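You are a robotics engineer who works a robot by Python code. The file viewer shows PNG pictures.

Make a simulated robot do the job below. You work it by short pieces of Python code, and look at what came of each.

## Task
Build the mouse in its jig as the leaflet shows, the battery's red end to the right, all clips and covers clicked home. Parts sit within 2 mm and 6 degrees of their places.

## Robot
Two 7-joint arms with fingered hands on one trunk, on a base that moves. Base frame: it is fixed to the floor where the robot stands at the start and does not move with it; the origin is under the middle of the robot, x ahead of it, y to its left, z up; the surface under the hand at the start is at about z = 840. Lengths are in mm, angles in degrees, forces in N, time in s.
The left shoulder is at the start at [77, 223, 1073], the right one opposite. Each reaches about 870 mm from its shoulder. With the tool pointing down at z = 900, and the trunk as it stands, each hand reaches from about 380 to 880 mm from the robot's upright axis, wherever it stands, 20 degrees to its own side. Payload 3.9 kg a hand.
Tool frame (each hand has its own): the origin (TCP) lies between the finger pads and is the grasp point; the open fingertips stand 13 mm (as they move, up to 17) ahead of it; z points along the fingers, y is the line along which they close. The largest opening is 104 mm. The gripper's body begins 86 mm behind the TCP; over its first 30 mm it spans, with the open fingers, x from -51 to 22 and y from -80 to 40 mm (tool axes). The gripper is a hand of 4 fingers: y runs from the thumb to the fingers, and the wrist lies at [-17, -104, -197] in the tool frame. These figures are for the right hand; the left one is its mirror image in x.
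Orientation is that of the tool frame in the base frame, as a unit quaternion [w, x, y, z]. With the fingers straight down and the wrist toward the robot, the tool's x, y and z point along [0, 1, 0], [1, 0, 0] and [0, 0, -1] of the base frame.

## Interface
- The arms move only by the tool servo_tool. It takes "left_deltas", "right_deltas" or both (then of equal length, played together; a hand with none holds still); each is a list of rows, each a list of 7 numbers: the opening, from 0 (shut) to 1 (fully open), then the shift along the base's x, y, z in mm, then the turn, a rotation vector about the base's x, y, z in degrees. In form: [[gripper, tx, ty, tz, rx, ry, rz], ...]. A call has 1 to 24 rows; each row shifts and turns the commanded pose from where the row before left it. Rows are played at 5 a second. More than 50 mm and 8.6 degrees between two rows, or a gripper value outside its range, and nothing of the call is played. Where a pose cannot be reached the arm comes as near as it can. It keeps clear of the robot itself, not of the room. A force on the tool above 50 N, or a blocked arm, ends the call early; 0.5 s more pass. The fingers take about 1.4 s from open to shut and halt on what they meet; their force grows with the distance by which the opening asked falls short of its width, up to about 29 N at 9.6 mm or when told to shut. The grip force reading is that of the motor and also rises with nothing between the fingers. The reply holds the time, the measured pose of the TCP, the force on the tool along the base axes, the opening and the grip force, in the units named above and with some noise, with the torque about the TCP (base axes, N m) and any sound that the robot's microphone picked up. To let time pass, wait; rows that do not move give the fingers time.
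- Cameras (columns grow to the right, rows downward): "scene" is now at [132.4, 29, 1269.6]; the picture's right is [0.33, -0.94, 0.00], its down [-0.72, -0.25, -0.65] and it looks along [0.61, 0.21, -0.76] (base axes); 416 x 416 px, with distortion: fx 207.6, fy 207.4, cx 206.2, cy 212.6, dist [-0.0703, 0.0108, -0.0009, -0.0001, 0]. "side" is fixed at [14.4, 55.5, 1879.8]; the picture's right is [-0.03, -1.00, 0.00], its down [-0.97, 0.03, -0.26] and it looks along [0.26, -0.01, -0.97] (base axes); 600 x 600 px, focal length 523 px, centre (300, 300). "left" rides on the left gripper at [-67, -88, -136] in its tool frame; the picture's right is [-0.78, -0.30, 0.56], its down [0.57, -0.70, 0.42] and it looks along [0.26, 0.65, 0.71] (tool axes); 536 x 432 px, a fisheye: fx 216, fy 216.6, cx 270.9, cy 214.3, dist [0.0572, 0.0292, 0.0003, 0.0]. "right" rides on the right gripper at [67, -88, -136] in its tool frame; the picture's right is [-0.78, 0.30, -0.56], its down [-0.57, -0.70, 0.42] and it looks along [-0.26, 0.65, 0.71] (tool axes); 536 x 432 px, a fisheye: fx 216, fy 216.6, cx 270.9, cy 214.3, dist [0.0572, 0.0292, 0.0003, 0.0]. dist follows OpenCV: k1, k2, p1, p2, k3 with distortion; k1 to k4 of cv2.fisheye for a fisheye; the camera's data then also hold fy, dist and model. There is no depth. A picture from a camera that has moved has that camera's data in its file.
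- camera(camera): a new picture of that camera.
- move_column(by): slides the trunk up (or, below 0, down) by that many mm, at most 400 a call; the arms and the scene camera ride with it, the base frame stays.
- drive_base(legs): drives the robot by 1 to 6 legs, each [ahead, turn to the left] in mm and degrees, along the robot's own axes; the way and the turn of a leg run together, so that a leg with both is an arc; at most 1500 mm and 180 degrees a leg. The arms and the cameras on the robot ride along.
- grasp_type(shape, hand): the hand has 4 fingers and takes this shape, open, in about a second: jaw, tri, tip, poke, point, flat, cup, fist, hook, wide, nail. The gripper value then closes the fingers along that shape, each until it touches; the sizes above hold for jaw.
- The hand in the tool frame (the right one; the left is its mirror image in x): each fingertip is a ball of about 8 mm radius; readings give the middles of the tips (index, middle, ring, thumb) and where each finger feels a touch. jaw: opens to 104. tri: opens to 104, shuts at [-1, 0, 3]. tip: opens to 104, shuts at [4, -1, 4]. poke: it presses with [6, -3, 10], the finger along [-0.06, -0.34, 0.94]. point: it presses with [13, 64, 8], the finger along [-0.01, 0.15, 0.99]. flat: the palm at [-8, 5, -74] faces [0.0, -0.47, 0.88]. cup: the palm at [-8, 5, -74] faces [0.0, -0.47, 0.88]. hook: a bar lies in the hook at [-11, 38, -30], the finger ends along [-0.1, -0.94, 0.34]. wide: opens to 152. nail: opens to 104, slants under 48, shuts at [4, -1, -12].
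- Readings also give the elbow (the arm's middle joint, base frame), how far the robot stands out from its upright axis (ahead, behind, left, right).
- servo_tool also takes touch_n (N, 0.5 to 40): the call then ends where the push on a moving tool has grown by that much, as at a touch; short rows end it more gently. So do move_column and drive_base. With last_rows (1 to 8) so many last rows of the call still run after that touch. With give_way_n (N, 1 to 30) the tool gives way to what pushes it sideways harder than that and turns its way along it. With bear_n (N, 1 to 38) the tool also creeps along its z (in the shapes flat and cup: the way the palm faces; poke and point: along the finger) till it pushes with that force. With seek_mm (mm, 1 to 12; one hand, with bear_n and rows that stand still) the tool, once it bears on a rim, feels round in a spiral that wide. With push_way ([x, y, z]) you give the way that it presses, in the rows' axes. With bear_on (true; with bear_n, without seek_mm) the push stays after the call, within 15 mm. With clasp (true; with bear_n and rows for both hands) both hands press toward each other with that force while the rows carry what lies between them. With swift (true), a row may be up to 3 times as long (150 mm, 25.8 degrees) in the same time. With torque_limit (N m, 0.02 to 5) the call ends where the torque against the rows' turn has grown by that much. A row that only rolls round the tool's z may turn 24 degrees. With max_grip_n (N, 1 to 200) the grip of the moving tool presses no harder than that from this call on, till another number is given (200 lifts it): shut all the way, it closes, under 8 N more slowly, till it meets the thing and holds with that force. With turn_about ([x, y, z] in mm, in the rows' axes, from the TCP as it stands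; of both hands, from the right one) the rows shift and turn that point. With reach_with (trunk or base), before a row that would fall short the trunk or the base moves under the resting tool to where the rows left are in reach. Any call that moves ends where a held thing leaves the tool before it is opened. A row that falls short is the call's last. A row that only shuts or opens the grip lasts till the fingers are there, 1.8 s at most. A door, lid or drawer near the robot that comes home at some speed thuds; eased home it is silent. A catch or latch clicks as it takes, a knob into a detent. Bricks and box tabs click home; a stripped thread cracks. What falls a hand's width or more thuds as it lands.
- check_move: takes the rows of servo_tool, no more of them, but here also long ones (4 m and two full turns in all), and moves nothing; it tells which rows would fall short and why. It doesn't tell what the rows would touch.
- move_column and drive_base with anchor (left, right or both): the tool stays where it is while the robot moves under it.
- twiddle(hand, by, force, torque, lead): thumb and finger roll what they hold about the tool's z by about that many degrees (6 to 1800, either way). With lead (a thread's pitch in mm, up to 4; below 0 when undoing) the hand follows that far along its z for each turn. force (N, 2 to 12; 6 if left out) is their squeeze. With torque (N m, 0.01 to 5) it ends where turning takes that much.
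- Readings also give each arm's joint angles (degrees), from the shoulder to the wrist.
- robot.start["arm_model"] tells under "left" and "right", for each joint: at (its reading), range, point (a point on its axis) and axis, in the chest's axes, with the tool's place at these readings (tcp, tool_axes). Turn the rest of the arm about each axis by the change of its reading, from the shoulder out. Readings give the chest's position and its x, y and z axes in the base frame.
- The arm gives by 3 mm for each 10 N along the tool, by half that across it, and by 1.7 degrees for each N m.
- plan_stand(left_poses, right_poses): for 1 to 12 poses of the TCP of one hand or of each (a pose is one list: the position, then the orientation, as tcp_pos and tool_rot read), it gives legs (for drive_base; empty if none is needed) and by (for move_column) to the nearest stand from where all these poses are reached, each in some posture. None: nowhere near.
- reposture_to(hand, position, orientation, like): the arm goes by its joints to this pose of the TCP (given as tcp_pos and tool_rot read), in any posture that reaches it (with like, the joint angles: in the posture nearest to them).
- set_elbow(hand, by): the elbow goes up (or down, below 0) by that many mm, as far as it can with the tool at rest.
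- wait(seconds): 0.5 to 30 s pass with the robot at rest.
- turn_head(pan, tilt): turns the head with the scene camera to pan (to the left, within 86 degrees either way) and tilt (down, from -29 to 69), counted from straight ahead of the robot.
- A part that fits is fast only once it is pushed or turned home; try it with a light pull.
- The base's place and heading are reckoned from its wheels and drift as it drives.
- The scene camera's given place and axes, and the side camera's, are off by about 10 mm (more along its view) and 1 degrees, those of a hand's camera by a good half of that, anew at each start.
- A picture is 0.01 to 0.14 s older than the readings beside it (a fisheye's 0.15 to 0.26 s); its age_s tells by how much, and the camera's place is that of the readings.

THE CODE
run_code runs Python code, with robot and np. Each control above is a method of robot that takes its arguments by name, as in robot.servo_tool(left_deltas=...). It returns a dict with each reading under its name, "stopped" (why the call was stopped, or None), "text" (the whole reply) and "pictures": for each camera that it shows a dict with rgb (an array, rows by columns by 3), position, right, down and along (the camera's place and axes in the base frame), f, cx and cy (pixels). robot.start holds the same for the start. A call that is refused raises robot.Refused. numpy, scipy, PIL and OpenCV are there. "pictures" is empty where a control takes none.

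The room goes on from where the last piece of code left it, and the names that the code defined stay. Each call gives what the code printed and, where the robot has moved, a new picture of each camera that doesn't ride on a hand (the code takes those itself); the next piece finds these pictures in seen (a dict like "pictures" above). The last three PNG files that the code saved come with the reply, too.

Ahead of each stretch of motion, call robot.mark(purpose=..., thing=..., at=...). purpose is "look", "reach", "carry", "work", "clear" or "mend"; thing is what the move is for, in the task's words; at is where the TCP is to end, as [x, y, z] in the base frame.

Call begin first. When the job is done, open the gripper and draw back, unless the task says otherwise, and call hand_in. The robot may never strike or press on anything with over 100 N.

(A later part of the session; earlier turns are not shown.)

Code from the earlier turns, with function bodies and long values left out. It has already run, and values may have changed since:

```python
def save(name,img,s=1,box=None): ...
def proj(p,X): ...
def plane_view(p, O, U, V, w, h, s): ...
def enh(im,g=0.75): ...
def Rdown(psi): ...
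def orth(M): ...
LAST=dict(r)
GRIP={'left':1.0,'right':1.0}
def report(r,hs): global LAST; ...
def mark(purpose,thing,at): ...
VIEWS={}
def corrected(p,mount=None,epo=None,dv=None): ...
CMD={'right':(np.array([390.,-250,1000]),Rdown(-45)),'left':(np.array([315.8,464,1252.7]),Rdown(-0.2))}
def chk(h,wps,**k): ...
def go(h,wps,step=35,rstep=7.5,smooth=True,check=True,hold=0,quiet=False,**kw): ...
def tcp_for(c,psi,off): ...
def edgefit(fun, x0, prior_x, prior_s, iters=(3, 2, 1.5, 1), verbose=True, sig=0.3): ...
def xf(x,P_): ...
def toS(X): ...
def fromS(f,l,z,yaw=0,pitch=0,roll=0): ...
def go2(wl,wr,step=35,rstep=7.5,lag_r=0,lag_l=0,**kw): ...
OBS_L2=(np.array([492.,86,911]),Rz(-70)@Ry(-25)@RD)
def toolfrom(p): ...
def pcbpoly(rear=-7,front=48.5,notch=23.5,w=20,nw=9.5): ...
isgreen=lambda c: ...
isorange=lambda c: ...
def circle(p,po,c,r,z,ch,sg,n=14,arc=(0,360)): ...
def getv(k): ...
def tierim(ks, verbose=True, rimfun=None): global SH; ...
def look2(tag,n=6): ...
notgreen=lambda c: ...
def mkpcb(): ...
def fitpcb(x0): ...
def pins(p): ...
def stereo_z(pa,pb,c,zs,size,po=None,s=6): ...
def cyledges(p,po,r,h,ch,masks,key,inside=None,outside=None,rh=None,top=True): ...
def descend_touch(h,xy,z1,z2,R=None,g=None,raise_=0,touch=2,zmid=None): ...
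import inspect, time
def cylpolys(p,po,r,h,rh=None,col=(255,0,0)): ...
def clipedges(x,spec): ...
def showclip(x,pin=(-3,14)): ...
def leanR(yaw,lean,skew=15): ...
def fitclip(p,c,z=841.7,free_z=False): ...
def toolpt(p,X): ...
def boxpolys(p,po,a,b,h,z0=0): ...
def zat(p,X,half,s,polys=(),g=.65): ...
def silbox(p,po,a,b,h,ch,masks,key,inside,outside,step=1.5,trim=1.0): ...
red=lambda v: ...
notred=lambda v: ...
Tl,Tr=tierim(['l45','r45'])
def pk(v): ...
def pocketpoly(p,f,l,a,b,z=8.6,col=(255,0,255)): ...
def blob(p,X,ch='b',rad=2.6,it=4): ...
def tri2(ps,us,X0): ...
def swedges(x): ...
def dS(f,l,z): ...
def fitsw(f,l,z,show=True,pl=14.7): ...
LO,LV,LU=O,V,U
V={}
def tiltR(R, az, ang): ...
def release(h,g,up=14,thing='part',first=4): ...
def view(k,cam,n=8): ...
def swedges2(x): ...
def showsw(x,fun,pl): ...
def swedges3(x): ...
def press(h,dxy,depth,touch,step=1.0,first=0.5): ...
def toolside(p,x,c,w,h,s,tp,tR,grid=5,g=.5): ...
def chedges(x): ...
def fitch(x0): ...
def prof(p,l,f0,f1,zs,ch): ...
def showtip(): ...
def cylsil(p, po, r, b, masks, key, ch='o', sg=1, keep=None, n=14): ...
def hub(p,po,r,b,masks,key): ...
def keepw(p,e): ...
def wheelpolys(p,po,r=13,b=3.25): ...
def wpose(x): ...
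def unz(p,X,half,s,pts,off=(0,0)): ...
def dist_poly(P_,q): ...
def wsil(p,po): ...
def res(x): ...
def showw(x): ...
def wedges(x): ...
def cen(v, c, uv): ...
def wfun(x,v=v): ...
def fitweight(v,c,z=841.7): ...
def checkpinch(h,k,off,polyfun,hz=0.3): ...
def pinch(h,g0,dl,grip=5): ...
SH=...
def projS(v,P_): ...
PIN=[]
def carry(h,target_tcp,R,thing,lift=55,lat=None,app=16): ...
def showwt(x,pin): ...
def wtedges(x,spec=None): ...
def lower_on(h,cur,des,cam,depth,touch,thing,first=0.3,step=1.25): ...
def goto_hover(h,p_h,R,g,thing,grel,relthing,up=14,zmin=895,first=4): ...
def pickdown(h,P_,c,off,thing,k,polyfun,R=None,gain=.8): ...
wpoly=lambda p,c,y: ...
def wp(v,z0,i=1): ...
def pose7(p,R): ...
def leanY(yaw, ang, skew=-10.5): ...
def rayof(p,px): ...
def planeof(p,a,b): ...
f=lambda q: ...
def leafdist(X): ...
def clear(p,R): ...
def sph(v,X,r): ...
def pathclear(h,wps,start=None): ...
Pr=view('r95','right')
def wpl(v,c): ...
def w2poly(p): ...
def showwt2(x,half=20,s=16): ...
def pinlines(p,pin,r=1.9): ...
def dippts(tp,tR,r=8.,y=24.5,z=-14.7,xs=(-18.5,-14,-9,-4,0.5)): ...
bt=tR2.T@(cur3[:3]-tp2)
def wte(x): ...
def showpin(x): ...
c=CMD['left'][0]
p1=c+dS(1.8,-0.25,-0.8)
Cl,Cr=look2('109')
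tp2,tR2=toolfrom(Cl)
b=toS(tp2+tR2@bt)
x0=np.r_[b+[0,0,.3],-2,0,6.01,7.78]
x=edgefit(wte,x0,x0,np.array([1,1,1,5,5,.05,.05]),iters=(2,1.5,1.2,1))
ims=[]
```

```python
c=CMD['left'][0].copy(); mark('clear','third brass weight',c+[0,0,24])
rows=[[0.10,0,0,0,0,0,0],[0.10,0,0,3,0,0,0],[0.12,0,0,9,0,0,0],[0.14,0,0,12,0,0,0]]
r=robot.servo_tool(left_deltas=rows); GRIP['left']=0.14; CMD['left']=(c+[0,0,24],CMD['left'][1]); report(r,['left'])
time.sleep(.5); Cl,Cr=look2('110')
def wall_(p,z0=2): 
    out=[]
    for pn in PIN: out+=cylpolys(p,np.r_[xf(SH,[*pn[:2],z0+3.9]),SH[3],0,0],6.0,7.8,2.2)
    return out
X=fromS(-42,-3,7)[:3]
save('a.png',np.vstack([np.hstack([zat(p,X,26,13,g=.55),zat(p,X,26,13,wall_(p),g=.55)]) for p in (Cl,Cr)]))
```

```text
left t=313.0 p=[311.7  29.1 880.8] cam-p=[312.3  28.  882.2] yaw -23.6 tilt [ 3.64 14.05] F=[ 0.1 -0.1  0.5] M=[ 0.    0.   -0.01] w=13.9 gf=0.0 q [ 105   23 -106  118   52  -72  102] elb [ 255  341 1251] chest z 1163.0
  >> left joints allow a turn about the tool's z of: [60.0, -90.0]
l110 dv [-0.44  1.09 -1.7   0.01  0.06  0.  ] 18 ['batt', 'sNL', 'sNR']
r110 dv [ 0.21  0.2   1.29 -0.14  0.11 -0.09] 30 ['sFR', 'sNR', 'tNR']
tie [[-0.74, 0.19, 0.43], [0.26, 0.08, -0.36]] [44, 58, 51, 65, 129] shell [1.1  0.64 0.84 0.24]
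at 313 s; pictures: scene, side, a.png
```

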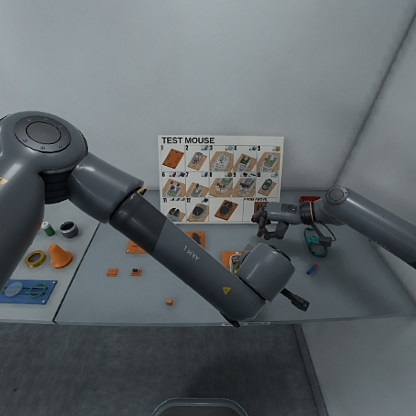

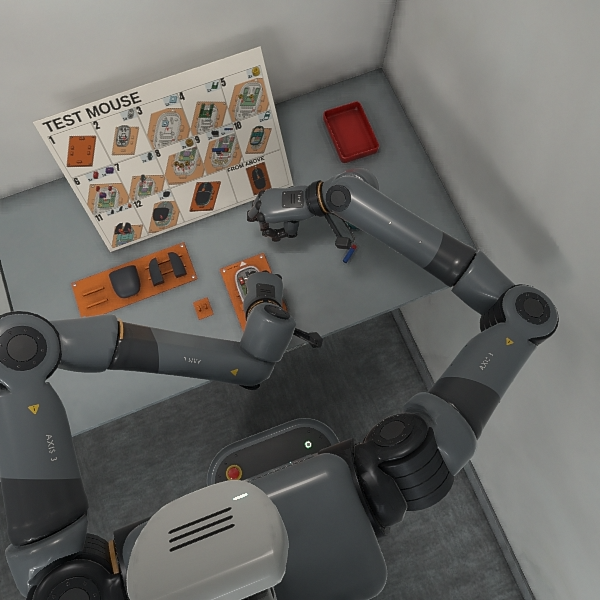

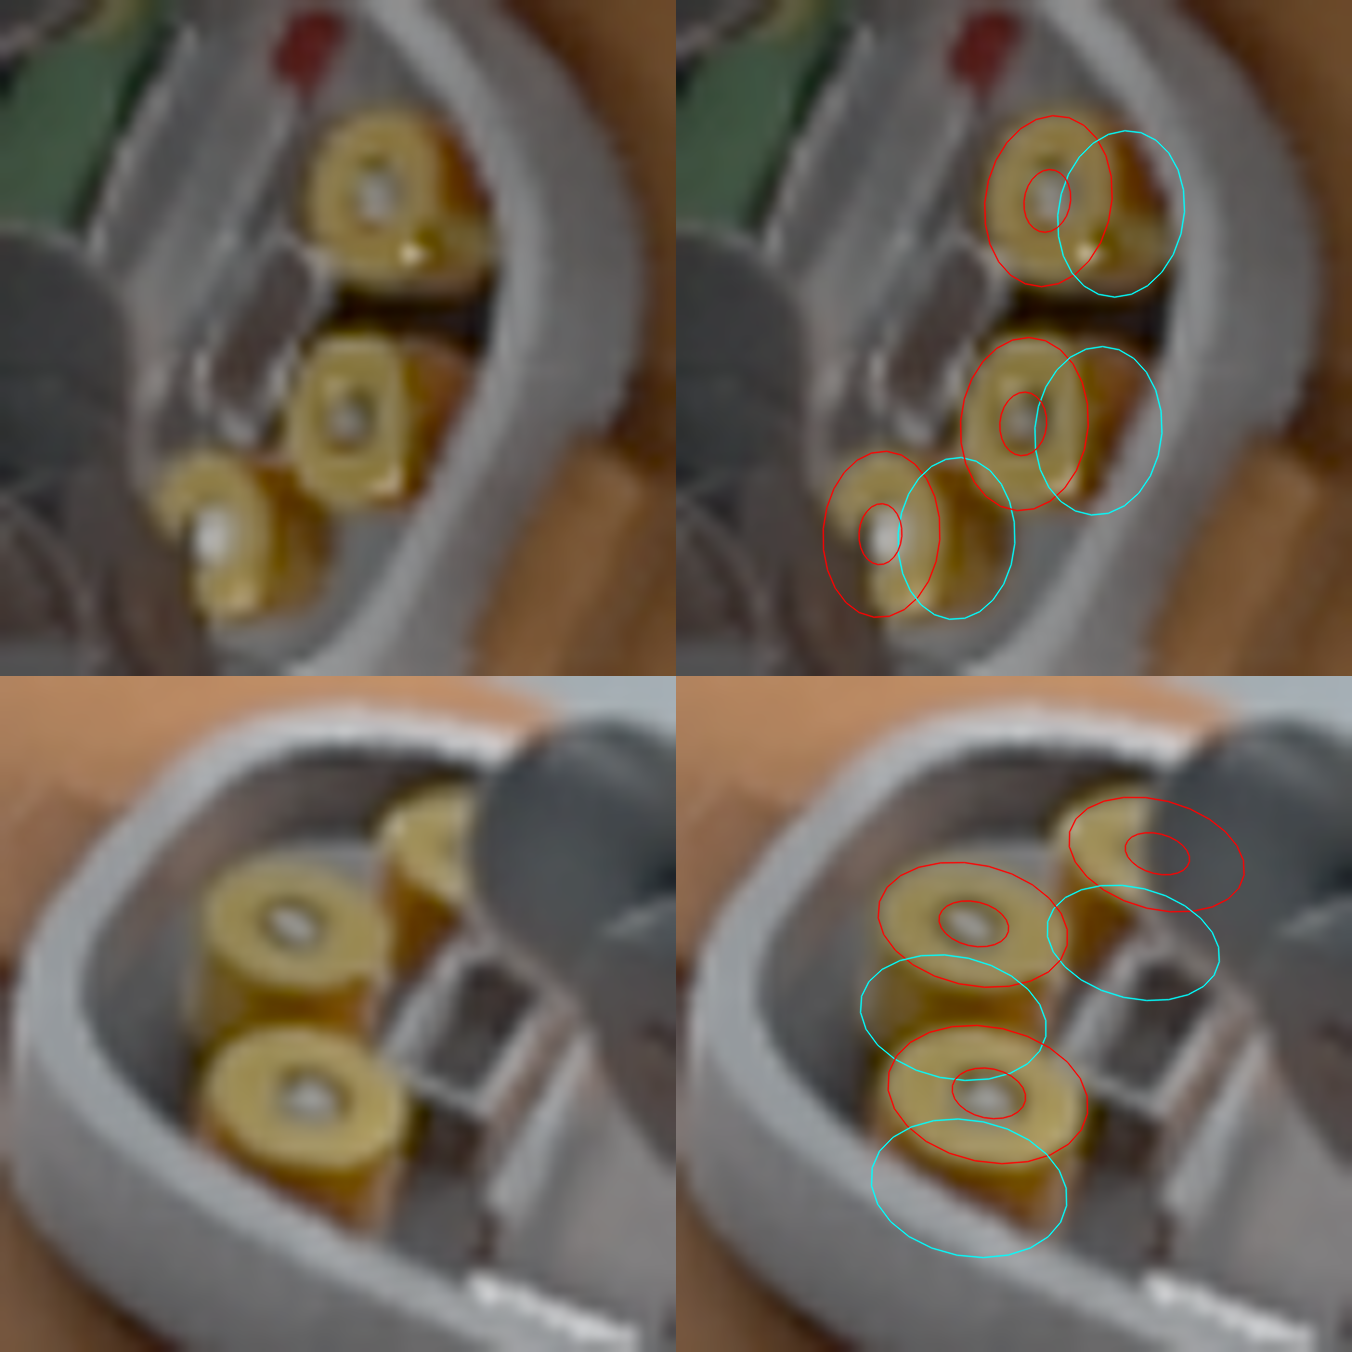

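```python
Bc=np.array([360,-180,847.])
cands=[]
for k in list(V)+list(VIEWS):
    p=corrected(getv(k)); d=Bc-p['position']
    if d@p['along']>0.3*np.linalg.norm(d):
        u=proj(p,Bc)
        if 20<u[0]<p['rgb'].shape[1]-20 and 20<u[1]<p['rgb'].shape[0]-20: cands.append((round(np.linalg.norm(d)),k,np.round(p['position']).tolist()))
cands.sort(); print(cands[:14])
save('a.png',np.hstack([zat(corrected(getv(k)),Bc,34,7) for _,k,_ in cands[:3]]))
save('b.png',zat(Pr,fromS(-21,0,7)[:3],42,12))
```

```text
[(216, 'r54', [246.0, -318.0, 968.0]), (220, 'l105', [221.0, -79.0, 985.0]), (221, 'l104', [221.0, -79.0, 985.0]), (222, 'l106', [222.0, -77.0, 987.0]), (224, 'l103', [220.0, -77.0, 989.0]), (229, 'r53', [244.0, -317.0, 990.0]), (257, 'l102', [209.0, -44.0, 1004.0]), (260, 'l87', [213.0, -27.0, 997.0]), (264, 'l94', [201.0, -32.0, 996.0]), (268, 'l109', [183.0, -31.0, 982.0]), (268, 'l93', [201.0, -32.0, 1004.0]), (269, 'l108', [183.0, -31.0, 985.0]), (271, 'l107', [181.0, -30.0, 986.0]), (272, 'l86', [204.0, -19.0, 1001.0])]
at 313 s; pictures: a.png, b.png
```

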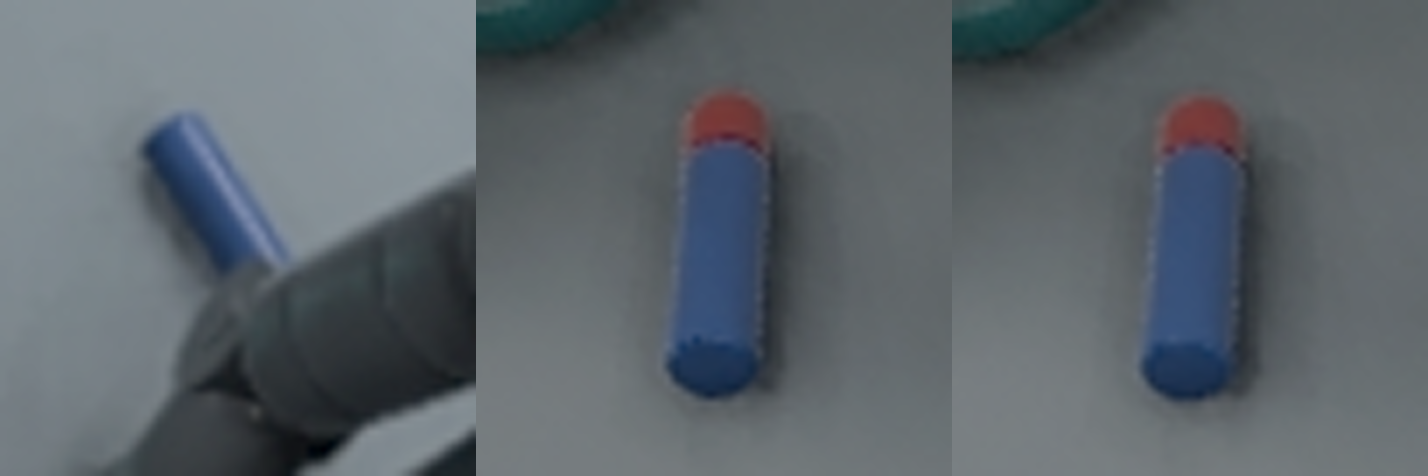

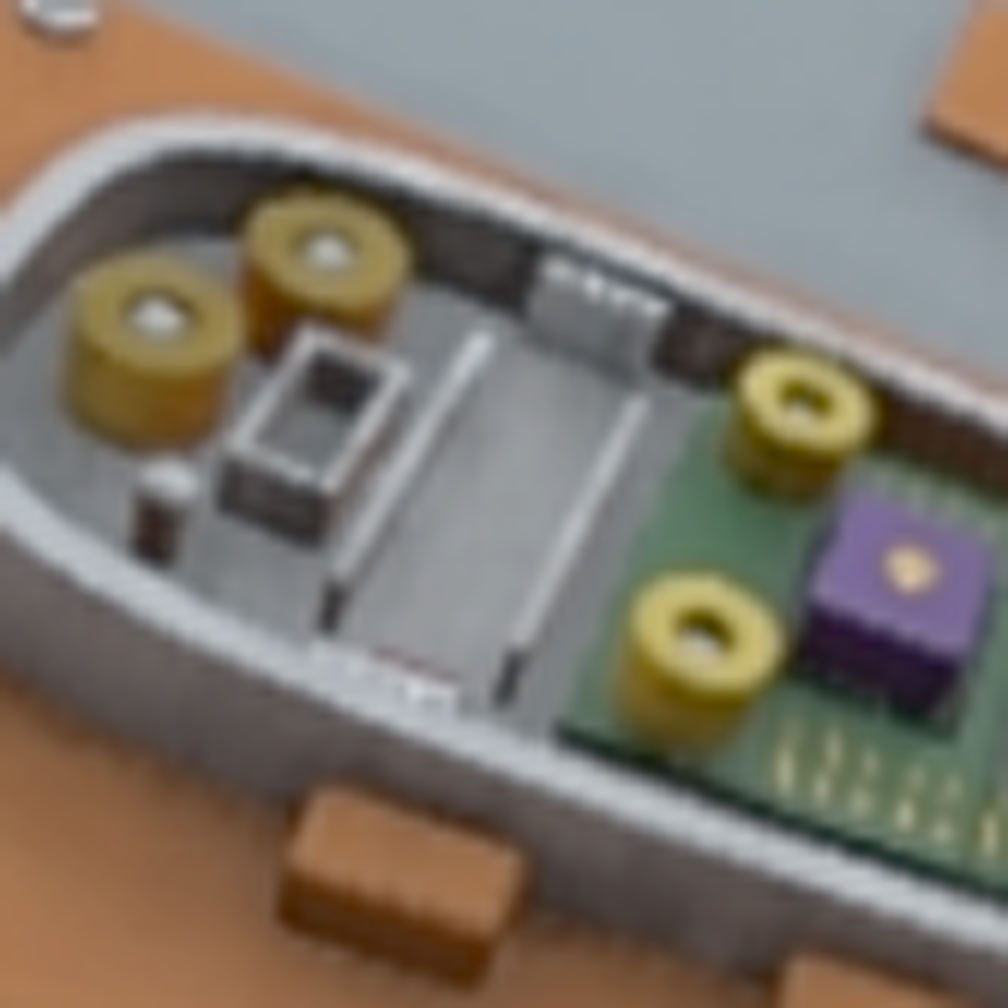

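```python
def baxes(az,tilt=0):
    a=np.radians(az); t=np.radians(tilt); e=np.array([np.cos(a)*np.cos(t),np.sin(a)*np.cos(t),np.sin(t)]); n=np.array([-np.sin(a),np.cos(a),0]); return e,n,np.cross(e,n)
def batedges(p,c,az,tilt,r,L,spans=((-.42,.25),),ends=(1,-1),masks=None,key=None):
    e,n,w=baxes(az,tilt); d=p['position']-c; dp=d-(d@e)*e; D=np.linalg.norm(dp); dp/=D; s=np.cross(e,dp); out=[]
    for sg in (1,-1):
        o=sg*s*np.sqrt(1-(r/D)**2)+dp*r/D
        for a,b in spans:
            q=c+np.outer(np.linspace(a,b,max(3,int((b-a)*16)))*L,e)+r*o; out.append((p,q,q+o,q+e,'c',-1))
    for sg in ends:
        facing=(p['position']-(c+sg*e*L/2))@e*sg>0
        t=np.radians(np.linspace(-60,60,7)); o=(-1 if facing else 1)*np.outer(np.cos(t),dp)+np.outer(np.sin(t),s); q=c+sg*e*L/2+r*o
        out.append((p,q,q+sg*e,q+np.cross(e,o),'r' if sg>0 else 'c',-1))
    return out
def batpolys(p,c,az,tilt,r,L,col=(255,255,0)):
    e,n,w=baxes(az,tilt); t=np.radians(np.arange(0,361,15)); o=np.outer(np.cos(t),n)+np.outer(np.sin(t),w)
    d=p['position']-c; dp=d-(d@e)*e; dp/=np.linalg.norm(dp); s=np.cross(e,dp)
    return [(proj(p,c+sg*e*L/2+r*o),col) for sg in (1,-1)]+[(proj(p,c+np.outer(np.linspace(-.5,.5,5)*L,e)+sg*r*s),col) for sg in (1,-1)]
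print(cands[14:60:2])
bv=[corrected(getv(k)) for k in ('l105','l102')]+[Tr]
def bf(x): return sum([batedges(p,np.r_[x[:2],x[5]],x[2],0,x[3],x[4]) for p in bv],[])
x0=np.array([360,-180,-54,5.3,44,847.]); xb=edgefit(bf,x0,x0,np.array([5,5,8,1,3,1.]),iters=(4,3,2,1.5,1))
save('a.png',np.hstack([zat(p,Bc,30,8,batpolys(p,np.r_[xb[:2],xb[5]],xb[2],0,xb[3],xb[4])) for p in bv]))
```

```text
[(280, 'l110', [183.0, -30.0, 1003.0]), (313, 'r57', [318.0, 96.0, 988.0]), (314, 'r56', [318.0, 95.0, 992.0]), (324, 'r72', [291.0, 97.0, 999.0]), (328, 'r65', [272.0, 107.0, 981.0]), (330, 'r62', [278.0, 110.0, 983.0]), (332, 'r61', [271.0, 112.0, 977.0]), (334, 'r69', [281.0, 98.0, 1014.0]), (338, 'r21', [285.0, 112.0, 1001.0]), (338, 'r68', [281.0, 98.0, 1022.0]), (340, 'l81', [275.0, 113.0, 997.0]), (341, 'l79', [274.0, 112.0, 1001.0]), (350, 'l76', [285.0, 113.0, 1023.0]), (412, 'l60', [369.0, 204.0, 997.0]), (412, 'l62', [369.0, 204.0, 997.0]), (412, 'l64', [369.0, 204.0, 997.0]), (412, 'l67', [369.0, 204.0, 997.0]), (412, 'l69', [369.0, 204.0, 997.0]), (412, 'l71', [369.0, 204.0, 997.0]), (413, 'l34', [370.0, 204.0, 997.0]), (413, 'l55', [369.0, 204.0, 997.0]), (413, 'l57', [369.0, 204.0, 997.0]), (413, 'l65', [368.0, 204.0, 998.0])]
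x [ 359.01 -179.71  -52.45    4.77   41.45  847.92] 
sd [0.12 0.15 0.24 0.04 0.28 0.15]
edges [(10, 10, 0.13), (10, 10, 0.06), (7, 7, 0.18), (7, 7, 0.1), (10, 10, 0.13), (10, 10, 0.01), (7, 7, 0.04), (7, 7, 0.11), (10, 10, 0.14), (10, 10, 0.0), (2, 7, 0.35), (0, 7, None)]
at 313 s; pictures: a.png
```

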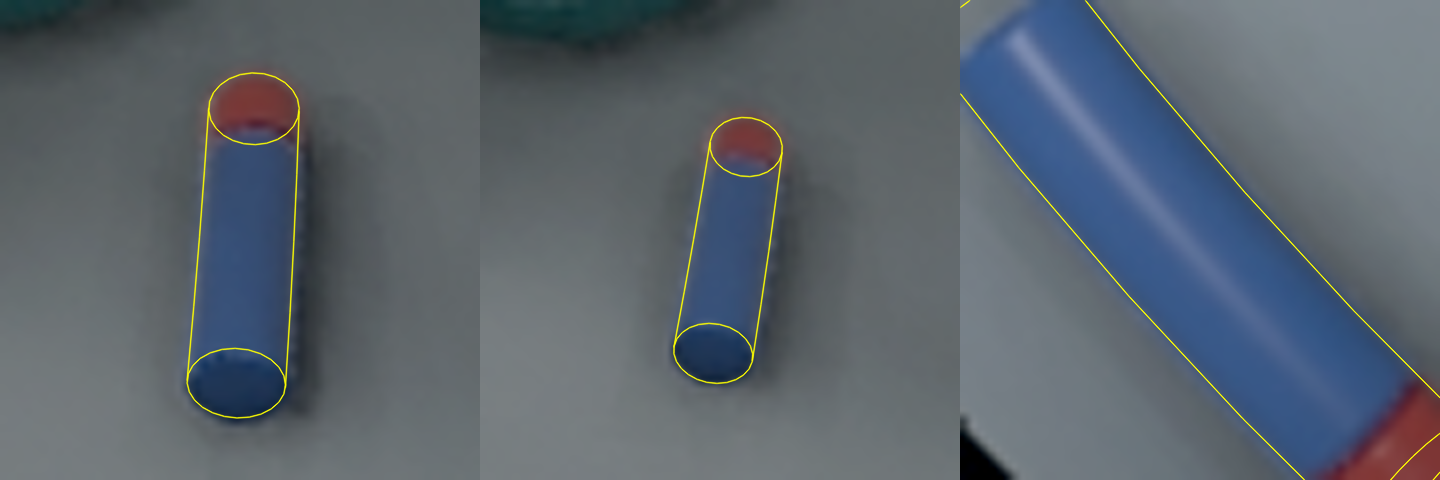

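```python
print(Tr['position'])
save('a.png',zat(Tr,Bc,85,6,batpolys(Tr,np.r_[xb[:2],xb[5]],xb[2],0,xb[3],xb[4])))
# leaflet, rectified, from the best stored view of its middle row
def leafview(p,a,b,w,h,s): return plane_view(p,LO+a*LU+b*LV,LU,LV,w,h,s)
best=[]
for k in list(V)+list(VIEWS):
    p=corrected(getv(k)); X=LO+40*LU+135*LV; d=X-p['position']
    if d@p['along']>0.45*np.linalg.norm(d):
        u=proj(p,X)
        if 30<u[0]<p['rgb'].shape[1]-30 and 30<u[1]<p['rgb'].shape[0]-30: best.append((round(np.linalg.norm(d)),k))
best.sort(); print(best[:10])
save('b.png',np.vstack([enh(leafview(corrected(getv(k)),60,135,280,100,5),.75) for _,k in best[:2]]))
```

```text
[ 376.1668914  -154.6229731   984.64890435]
[(289, 'r73'), (289, 'r74'), (289, 'r75'), (289, 'r76'), (289, 'r77'), (289, 'r78'), (289, 'r79'), (289, 'r80'), (289, 'r81'), (289, 'r82')]
at 313 s; pictures: a.png, b.png
```

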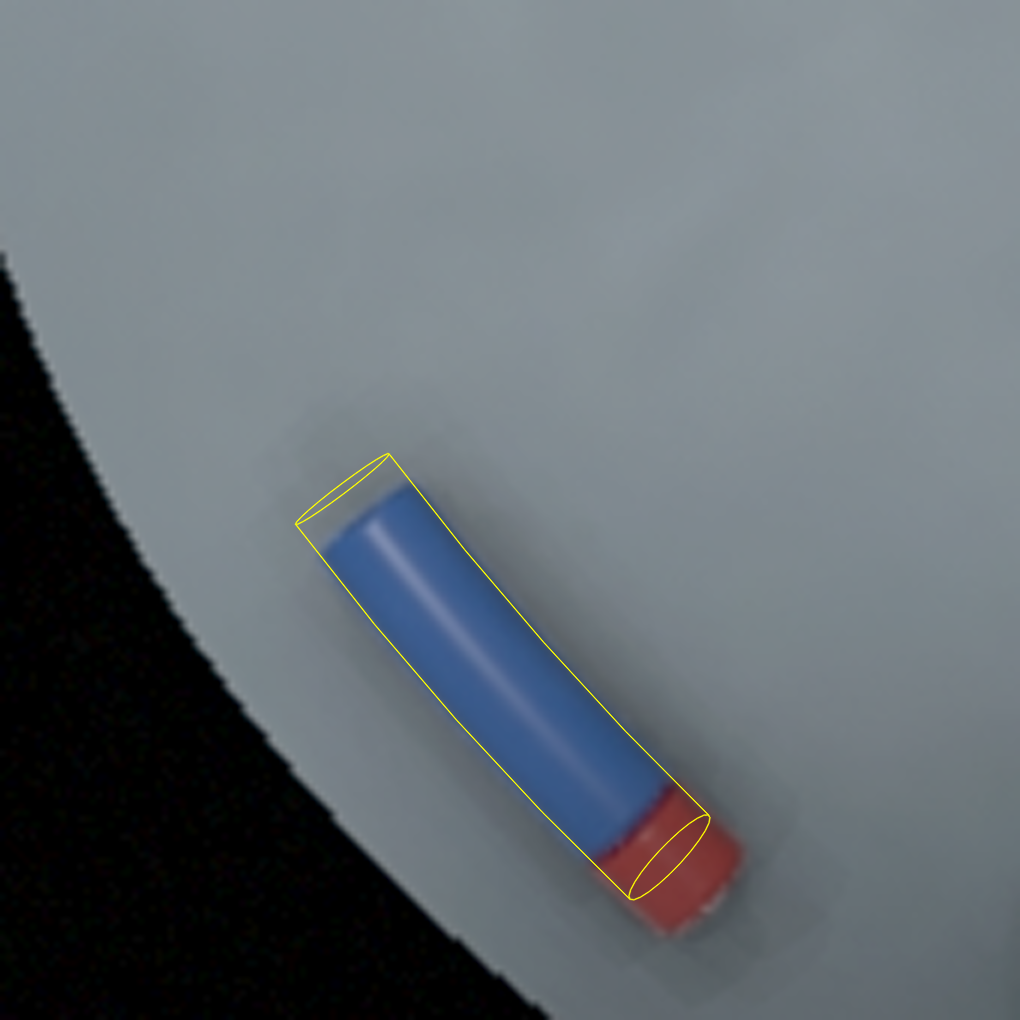

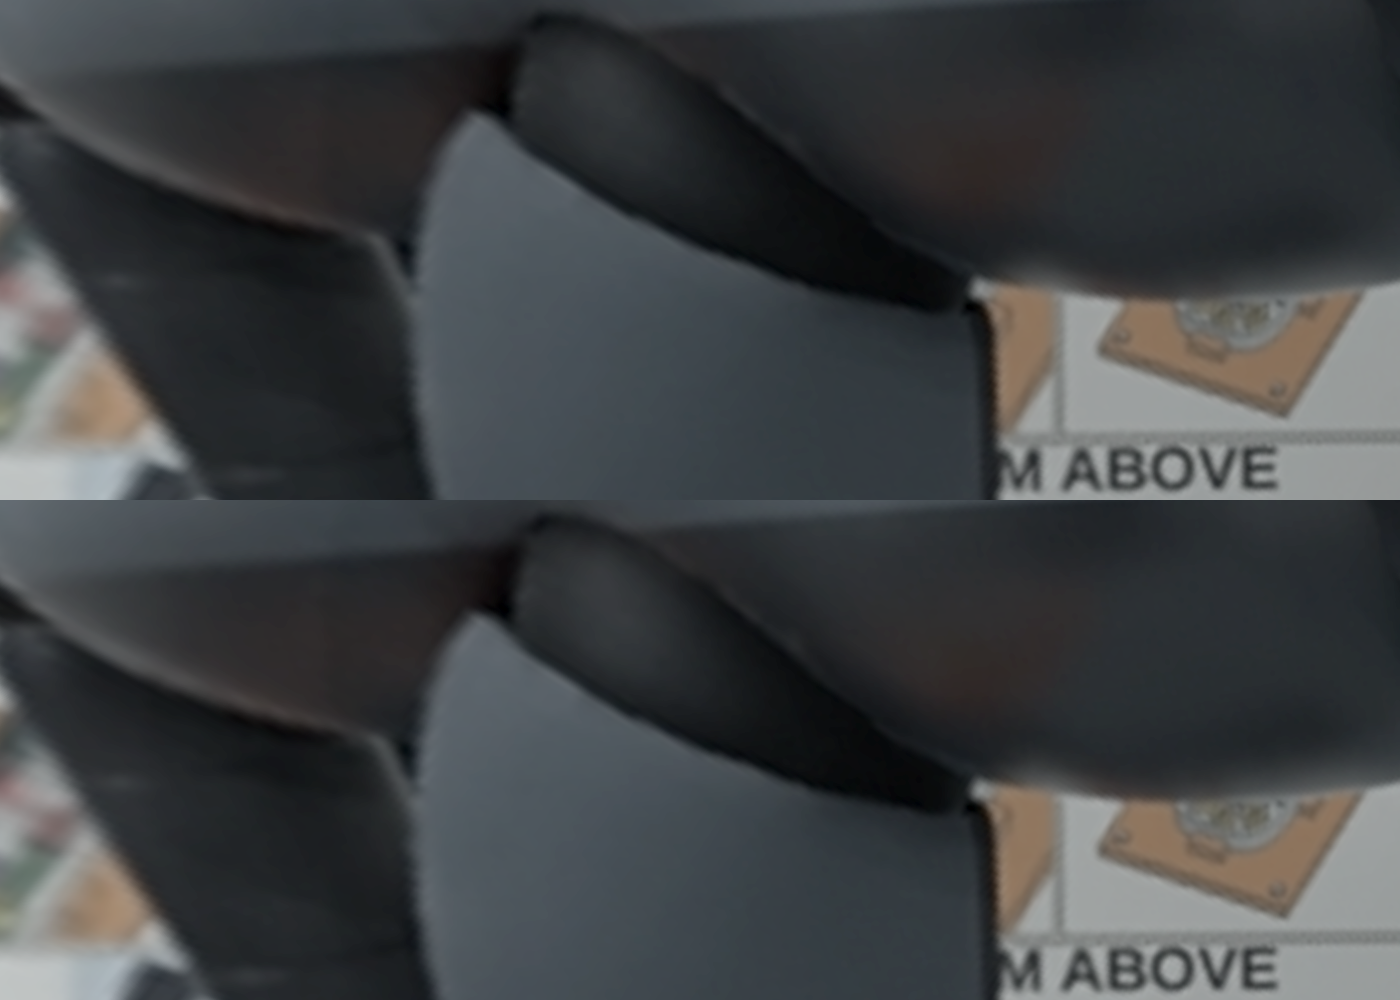

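```python
def bestviews(X,n=8,cosmin=.45,marg=25):
    out=[]
    for k in list(V)+list(VIEWS):
        p=corrected(getv(k)); d=X-p['position']
        if d@p['along']>cosmin*np.linalg.norm(d):
            u=proj(p,X)
            if marg<u[0]<p['rgb'].shape[1]-marg and marg<u[1]<p['rgb'].shape[0]-marg: out.append((round(np.linalg.norm(d)),k,np.round(p['position']).astype(int).tolist()))
    out.sort(); res=[]
    for o in out:
        if all(np.linalg.norm(np.array(o[2])-q[2])>25 for q in res): res.append(o)
    return res[:n]
Dg=np.array([350,338,855.]); bvs=bestviews(Dg); print(bvs)
ims=[zat(corrected(getv(k)),Dg,24,7) for _,k,_ in bvs[:8]]
save('a.png',np.vstack([np.hstack(ims[:4]),np.hstack(ims[4:8])]))
ks=bestviews(LO+60*LU+135*LV,14); print(ks)
save('b.png',np.vstack([enh(leafview(corrected(getv(k)),90,135,250,100,5),.75) for k in ('r14','r17','r4')]))
```

```text
[(123, 'l85', [336, 343, 977]), (154, 'l28', [367, 263, 988]), (181, 'l26', [368, 260, 1017]), (298, 'l20', [222, 122, 1016]), (412, 'l86', [204, -19, 1001]), (414, 'r8', [279, -38, 1014]), (414, 'r84', [286, -55, 968]), (425, 'l108', [183, -31, 985])]
[(277, 'r74', [389, -111, 993]), (304, 'l21', [370, 202, 999]), (310, 'r56', [318, 95, 992]), (317, 'r103', [348, -120, 993]), (338, 'r70', [293, 96, 1008]), (349, 'r84', [286, -55, 968]), (351, 'r62', [278, 110, 983]), (355, 'r8', [279, -38, 1014]), (369, 'r13', [270, -42, 1037]), (404, 'l75', [263, 220, 997]), (412, 'l13', [222, 121, 1016]), (415, 'l87', [213, -27, 997]), (416, 'l106', [222, -77, 987]), (420, '0left', [397, 120, 1305])]
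at 313 s; pictures: a.png, b.png
```

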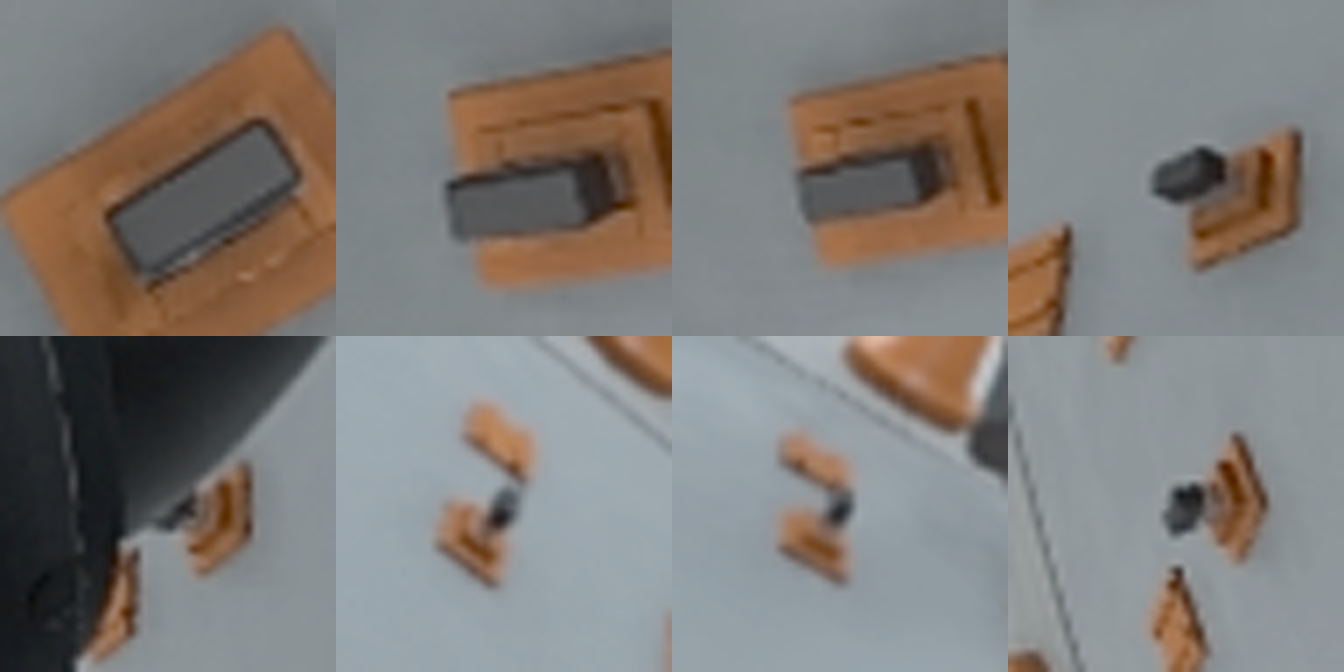

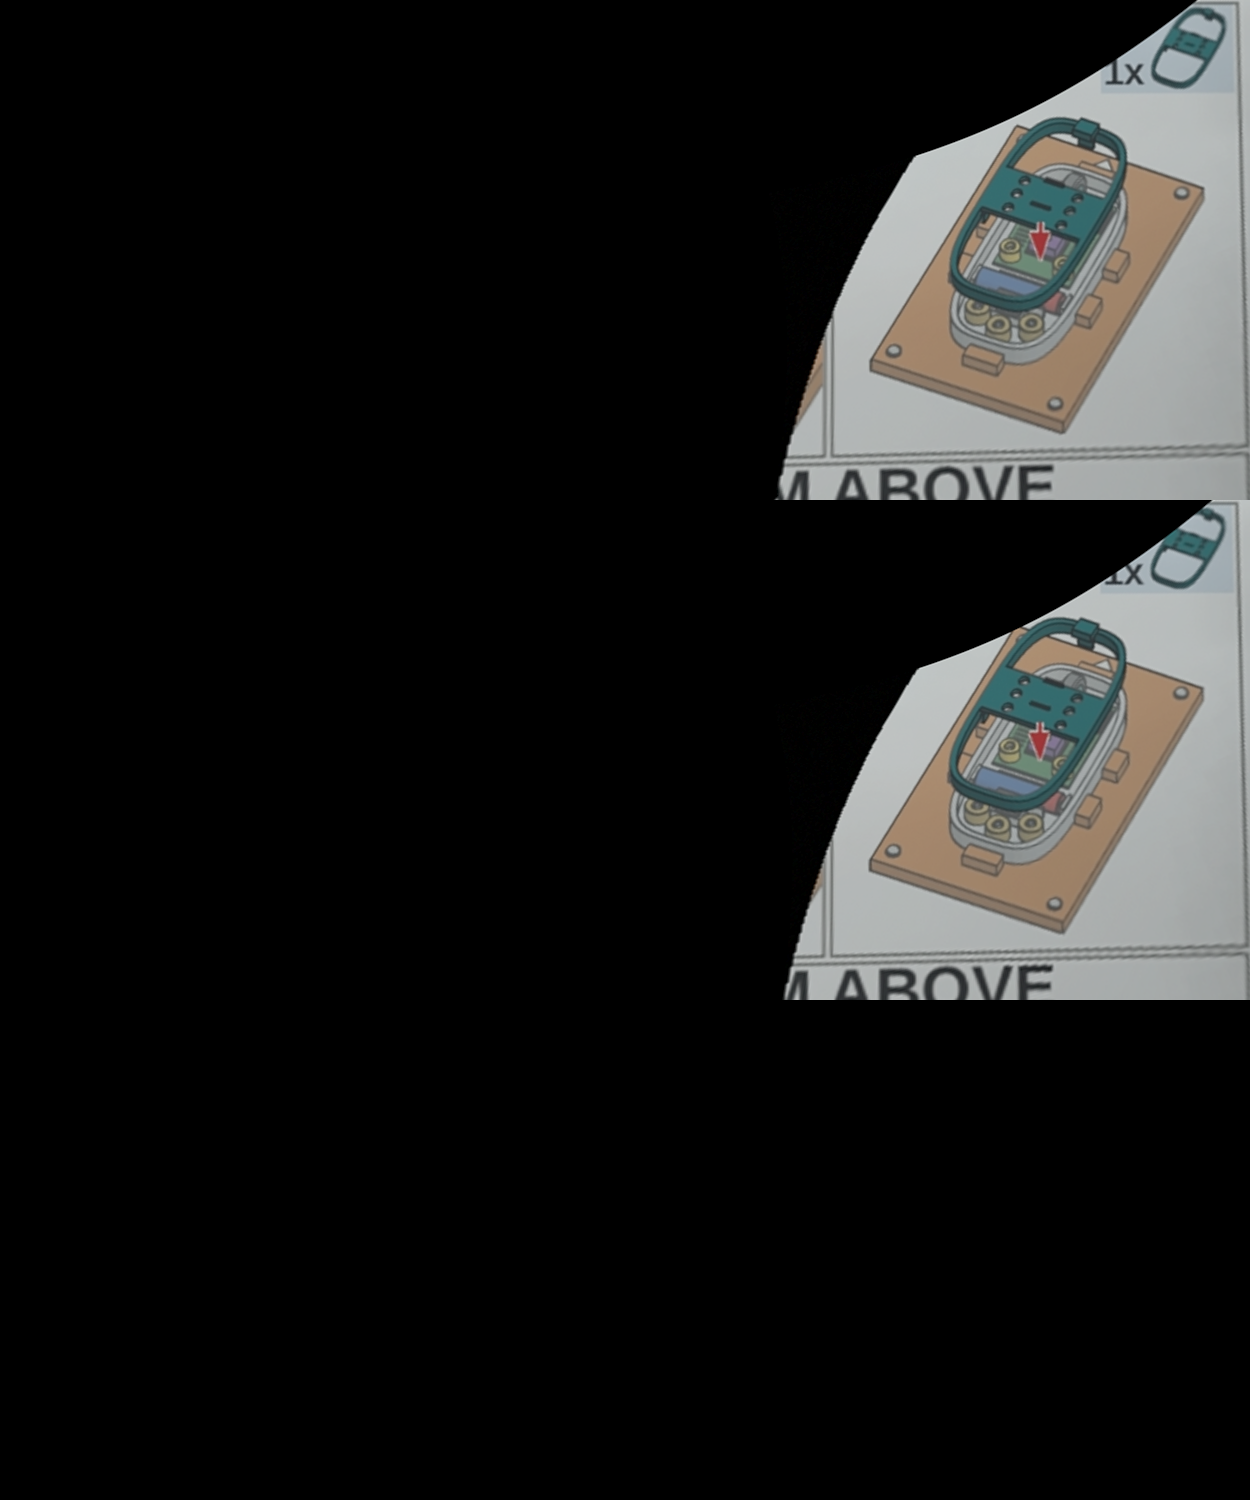

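```python
offT=np.array([4.2,-1,4.0]); Bc=np.array([360,-181,847.]); yawB=-52.5+90-17.5
hovB=tcp_for(Bc+[0,0,19],yawB,offT)
wr=[(np.array([410,-110,905]),None,0.6),(hovB+[6,12,16],yawB,0.24),(hovB,yawB,0.24,15)]
wr[0]=(wr[0][0],orth(CMD['right'][1]+Rdown(yawB)),0.6)
c=CMD['left'][0]; wl=[(c+[25,25,28],None),(np.array([430,100,918]),OBS_L2[1]),(np.array(OBS_L2[0],float),OBS_L2[1])]
print(chk('right',wr),chk('left',wl))
mark('reach','battery',hovB)
r=robot.grasp_type(shape='tip',hand='right'); GRIP['right']=1.0; report(r,['right'])
r=go2(wl,wr,lag_l=2)
time.sleep(.8); P=view('r111','right'); print(LAST['right_fingertips'])
def fitbat(p,x0,z,spans=((-.42,.25),),ends=(1,-1),ps=np.array([5,5,8,.3,1.])):
    f=lambda x:batedges(p,np.r_[x[:2],z],x[2],0,x[3],x[4],spans,ends)
    x=edgefit(f,x0,x0,ps,iters=(5,3,2,1.5,1)); return x
xb=fitbat(P,np.array([360,-181,-52.5,5.0,42.8]),846.9)
save('a.png',np.hstack([zat(P,Bc,45,8),zat(P,Bc,45,8,batpolys(P,np.r_[xb[:2],846.9],xb[2],0,xb[3],xb[4]))]))
```

```text
11 rows: every row is in reach
13 rows: every row is in reach
True True
right t=313.9 p=[451.4 -21.2 909.3] cam-p=[450.9 -20.2 909.5] yaw 69.3 tilt [ 7.96 23.69] F=[ 0.2 -0.5  1.1] M=[ 0.03 -0.02 -0.02] w=92.7 gf=0.0 q [ 34  71 -37 104 124 -44 -57] elb [  88 -328 1100] chest z 1163.0
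left t=317.6 p=[489.9  86.7 909.6] cam-p=[491.8  88.9 911.6] yaw -70.1 tilt [  8.8  -23.78] F=[-0.4 -0.2 -0.3] M=[0.04 0.03 0.  ] w=14.5 gf=0.0 q [ 78  49 -99  89   7  13  76] elb [ 224  509 1156] chest z 1163.3
right t=317.6 p=[ 362.9 -183.6  869.7] cam-p=[ 362.5 -182.4  870.2] yaw 19.5 tilt [0.19 0.34] F=[-0.3 -0.1  0.3] M=[-0.04 -0.01 -0.01] w=26.0 gf=0.1 q [ 22 106 -52 131  53 -23  43] elb [ -15 -355 1232] chest z 1163.3
  >> left joints allow a turn about the tool's z of: [310.0, -180.0]
  >> right joints allow a turn about the tool's z of: [130.0, 0.0]
r111 dv [-0.08  0.51  0.23  0.06  0.15 -0.09] 27 ['sNR', 'tNR']
[[9.9, 19.3, 3.4], [-11.4, -4.6, -46.4], [-29.8, -6.3, -53.6], [0.3, -21.2, 3.2]]
x [ 360.69 -181.86  -52.25    4.62   41.98] 
sd [0.14 0.16 0.68 0.1  0.33]
edges [(8, 10, 0.12), (10, 10, 0.03), (4, 7, 0.07), (7, 7, 0.1)]
at 318 s; pictures: scene, side, a.png
```

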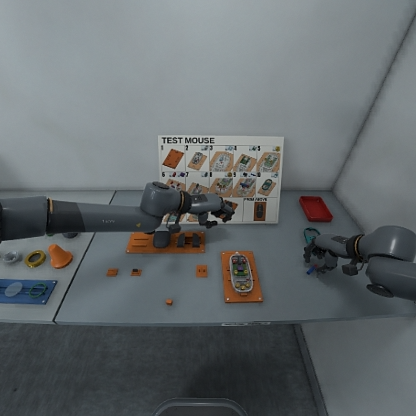

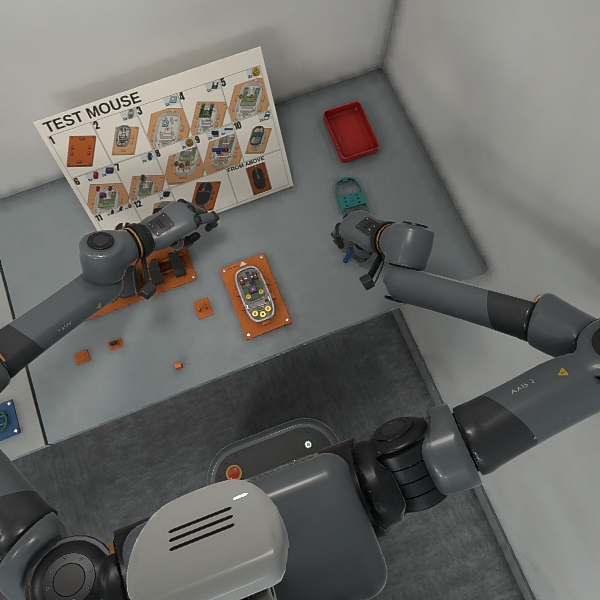

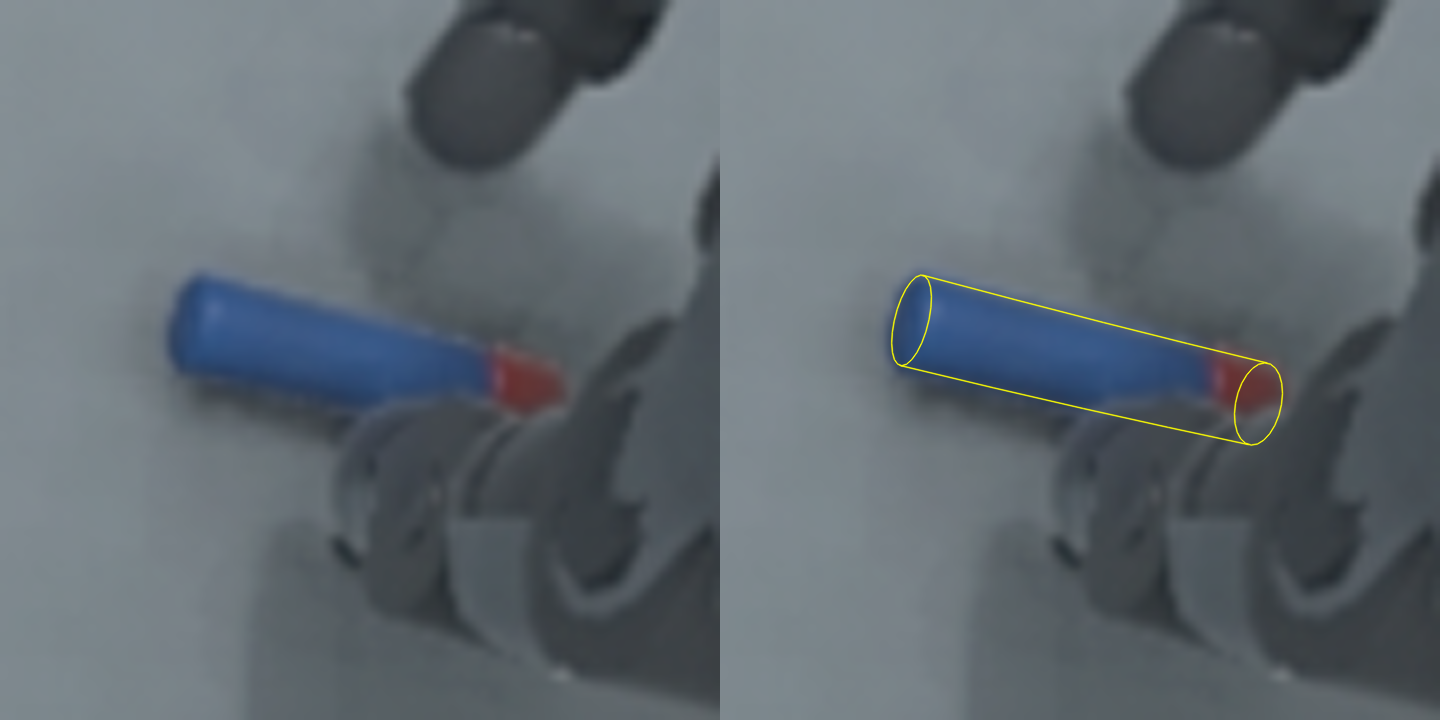

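```python
offT=np.array([4.45,-1,3.5]); tp,tR=toolfrom(P); Bc=np.r_[xb[:2],846.9]
d=tcp_for(np.r_[xb[:2],850.6],tR,offT)-tp; print(np.round(d,2)); tgt=CMD['right'][0]+d*[.8,.8,1]
mark('reach','battery',tgt); r=descend_touch('right',tgt[:2],tgt[2]+4,tgt[2]-4,g=0.2,touch=2,zmid=tgt[2]+9)
time.sleep(.3); P=view('r112','right'); tp,tR=toolfrom(P); pc=tp+tR@offT; print('pinch',np.round(pc,1),LAST['right_fingertips'][::3])
xb2=fitbat(P,xb,846.9,spans=((-.42,-.1),),ends=(-1,),ps=np.array([3,3,1,.1,.01]))
e,n,w=baxes(xb2[2]); print('along, across',np.round([(xb2[:2]-pc[:2])@e[:2],(xb2[:2]-pc[:2])@n[:2]],2))
tips=np.array(LAST['right_fingertips'])
save('a.png',np.hstack([zat(P,Bc,45,8),zat(P,Bc,45,8,batpolys(P,np.r_[xb2[:2],846.9],xb2[2],0,xb2[3],xb2[4])+[(sph(P,tp+tR@t,8),(0,255,0)) for t in tips[[0,3]]])]))
```

```text
[  1.04  -3.84 -16.02]
right t=319.5 p=[ 362.2 -186.5  853.2] cam-p=[ 362.8 -185.2  853.1] yaw 19.5 tilt [0.11 0.54] F=[-0.6  0.3  1.1] M=[ 0.01 -0.01  0.03] w=22.6 gf=0.1 q [ 20 104 -53 129  50 -22  44] elb [ -10 -359 1221] chest z 1163.3
  >> right_touch: [-, -, -, [3.5, -22.9, 13.5]]
  >> right joints allow a turn about the tool's z of: [130.0, 0.0]
  >> stopped in row 6 (right hand): the force on the tool changed by as much as was asked; the commanded pose now lies on the row's line, as far along as the tool got
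  STOPPED: stopped in row 6 (right hand): the force on the tool changed by as much as was asked; the commanded pose now lies on the row's line, as far along as the tool got
r112 dv [-0.32  0.67  1.18 -0.03  0.08 -0.07] 26 ['sNR', 'tNR']
pinch [ 359.8 -180.8  850.7] [[7.3, 16.5, 3.7], [0.3, -19.6, 3.8]]
x [ 360.47 -181.64  -52.44    4.63   41.98] 
sd [0.19 0.17 0.83 0.07 0.01]
edges [(5, 5, 0.14), (5, 5, 0.03), (7, 7, 0.13)]
along, across [1.06 0.04]
at 319 s; pictures: scene, side, a.png
```

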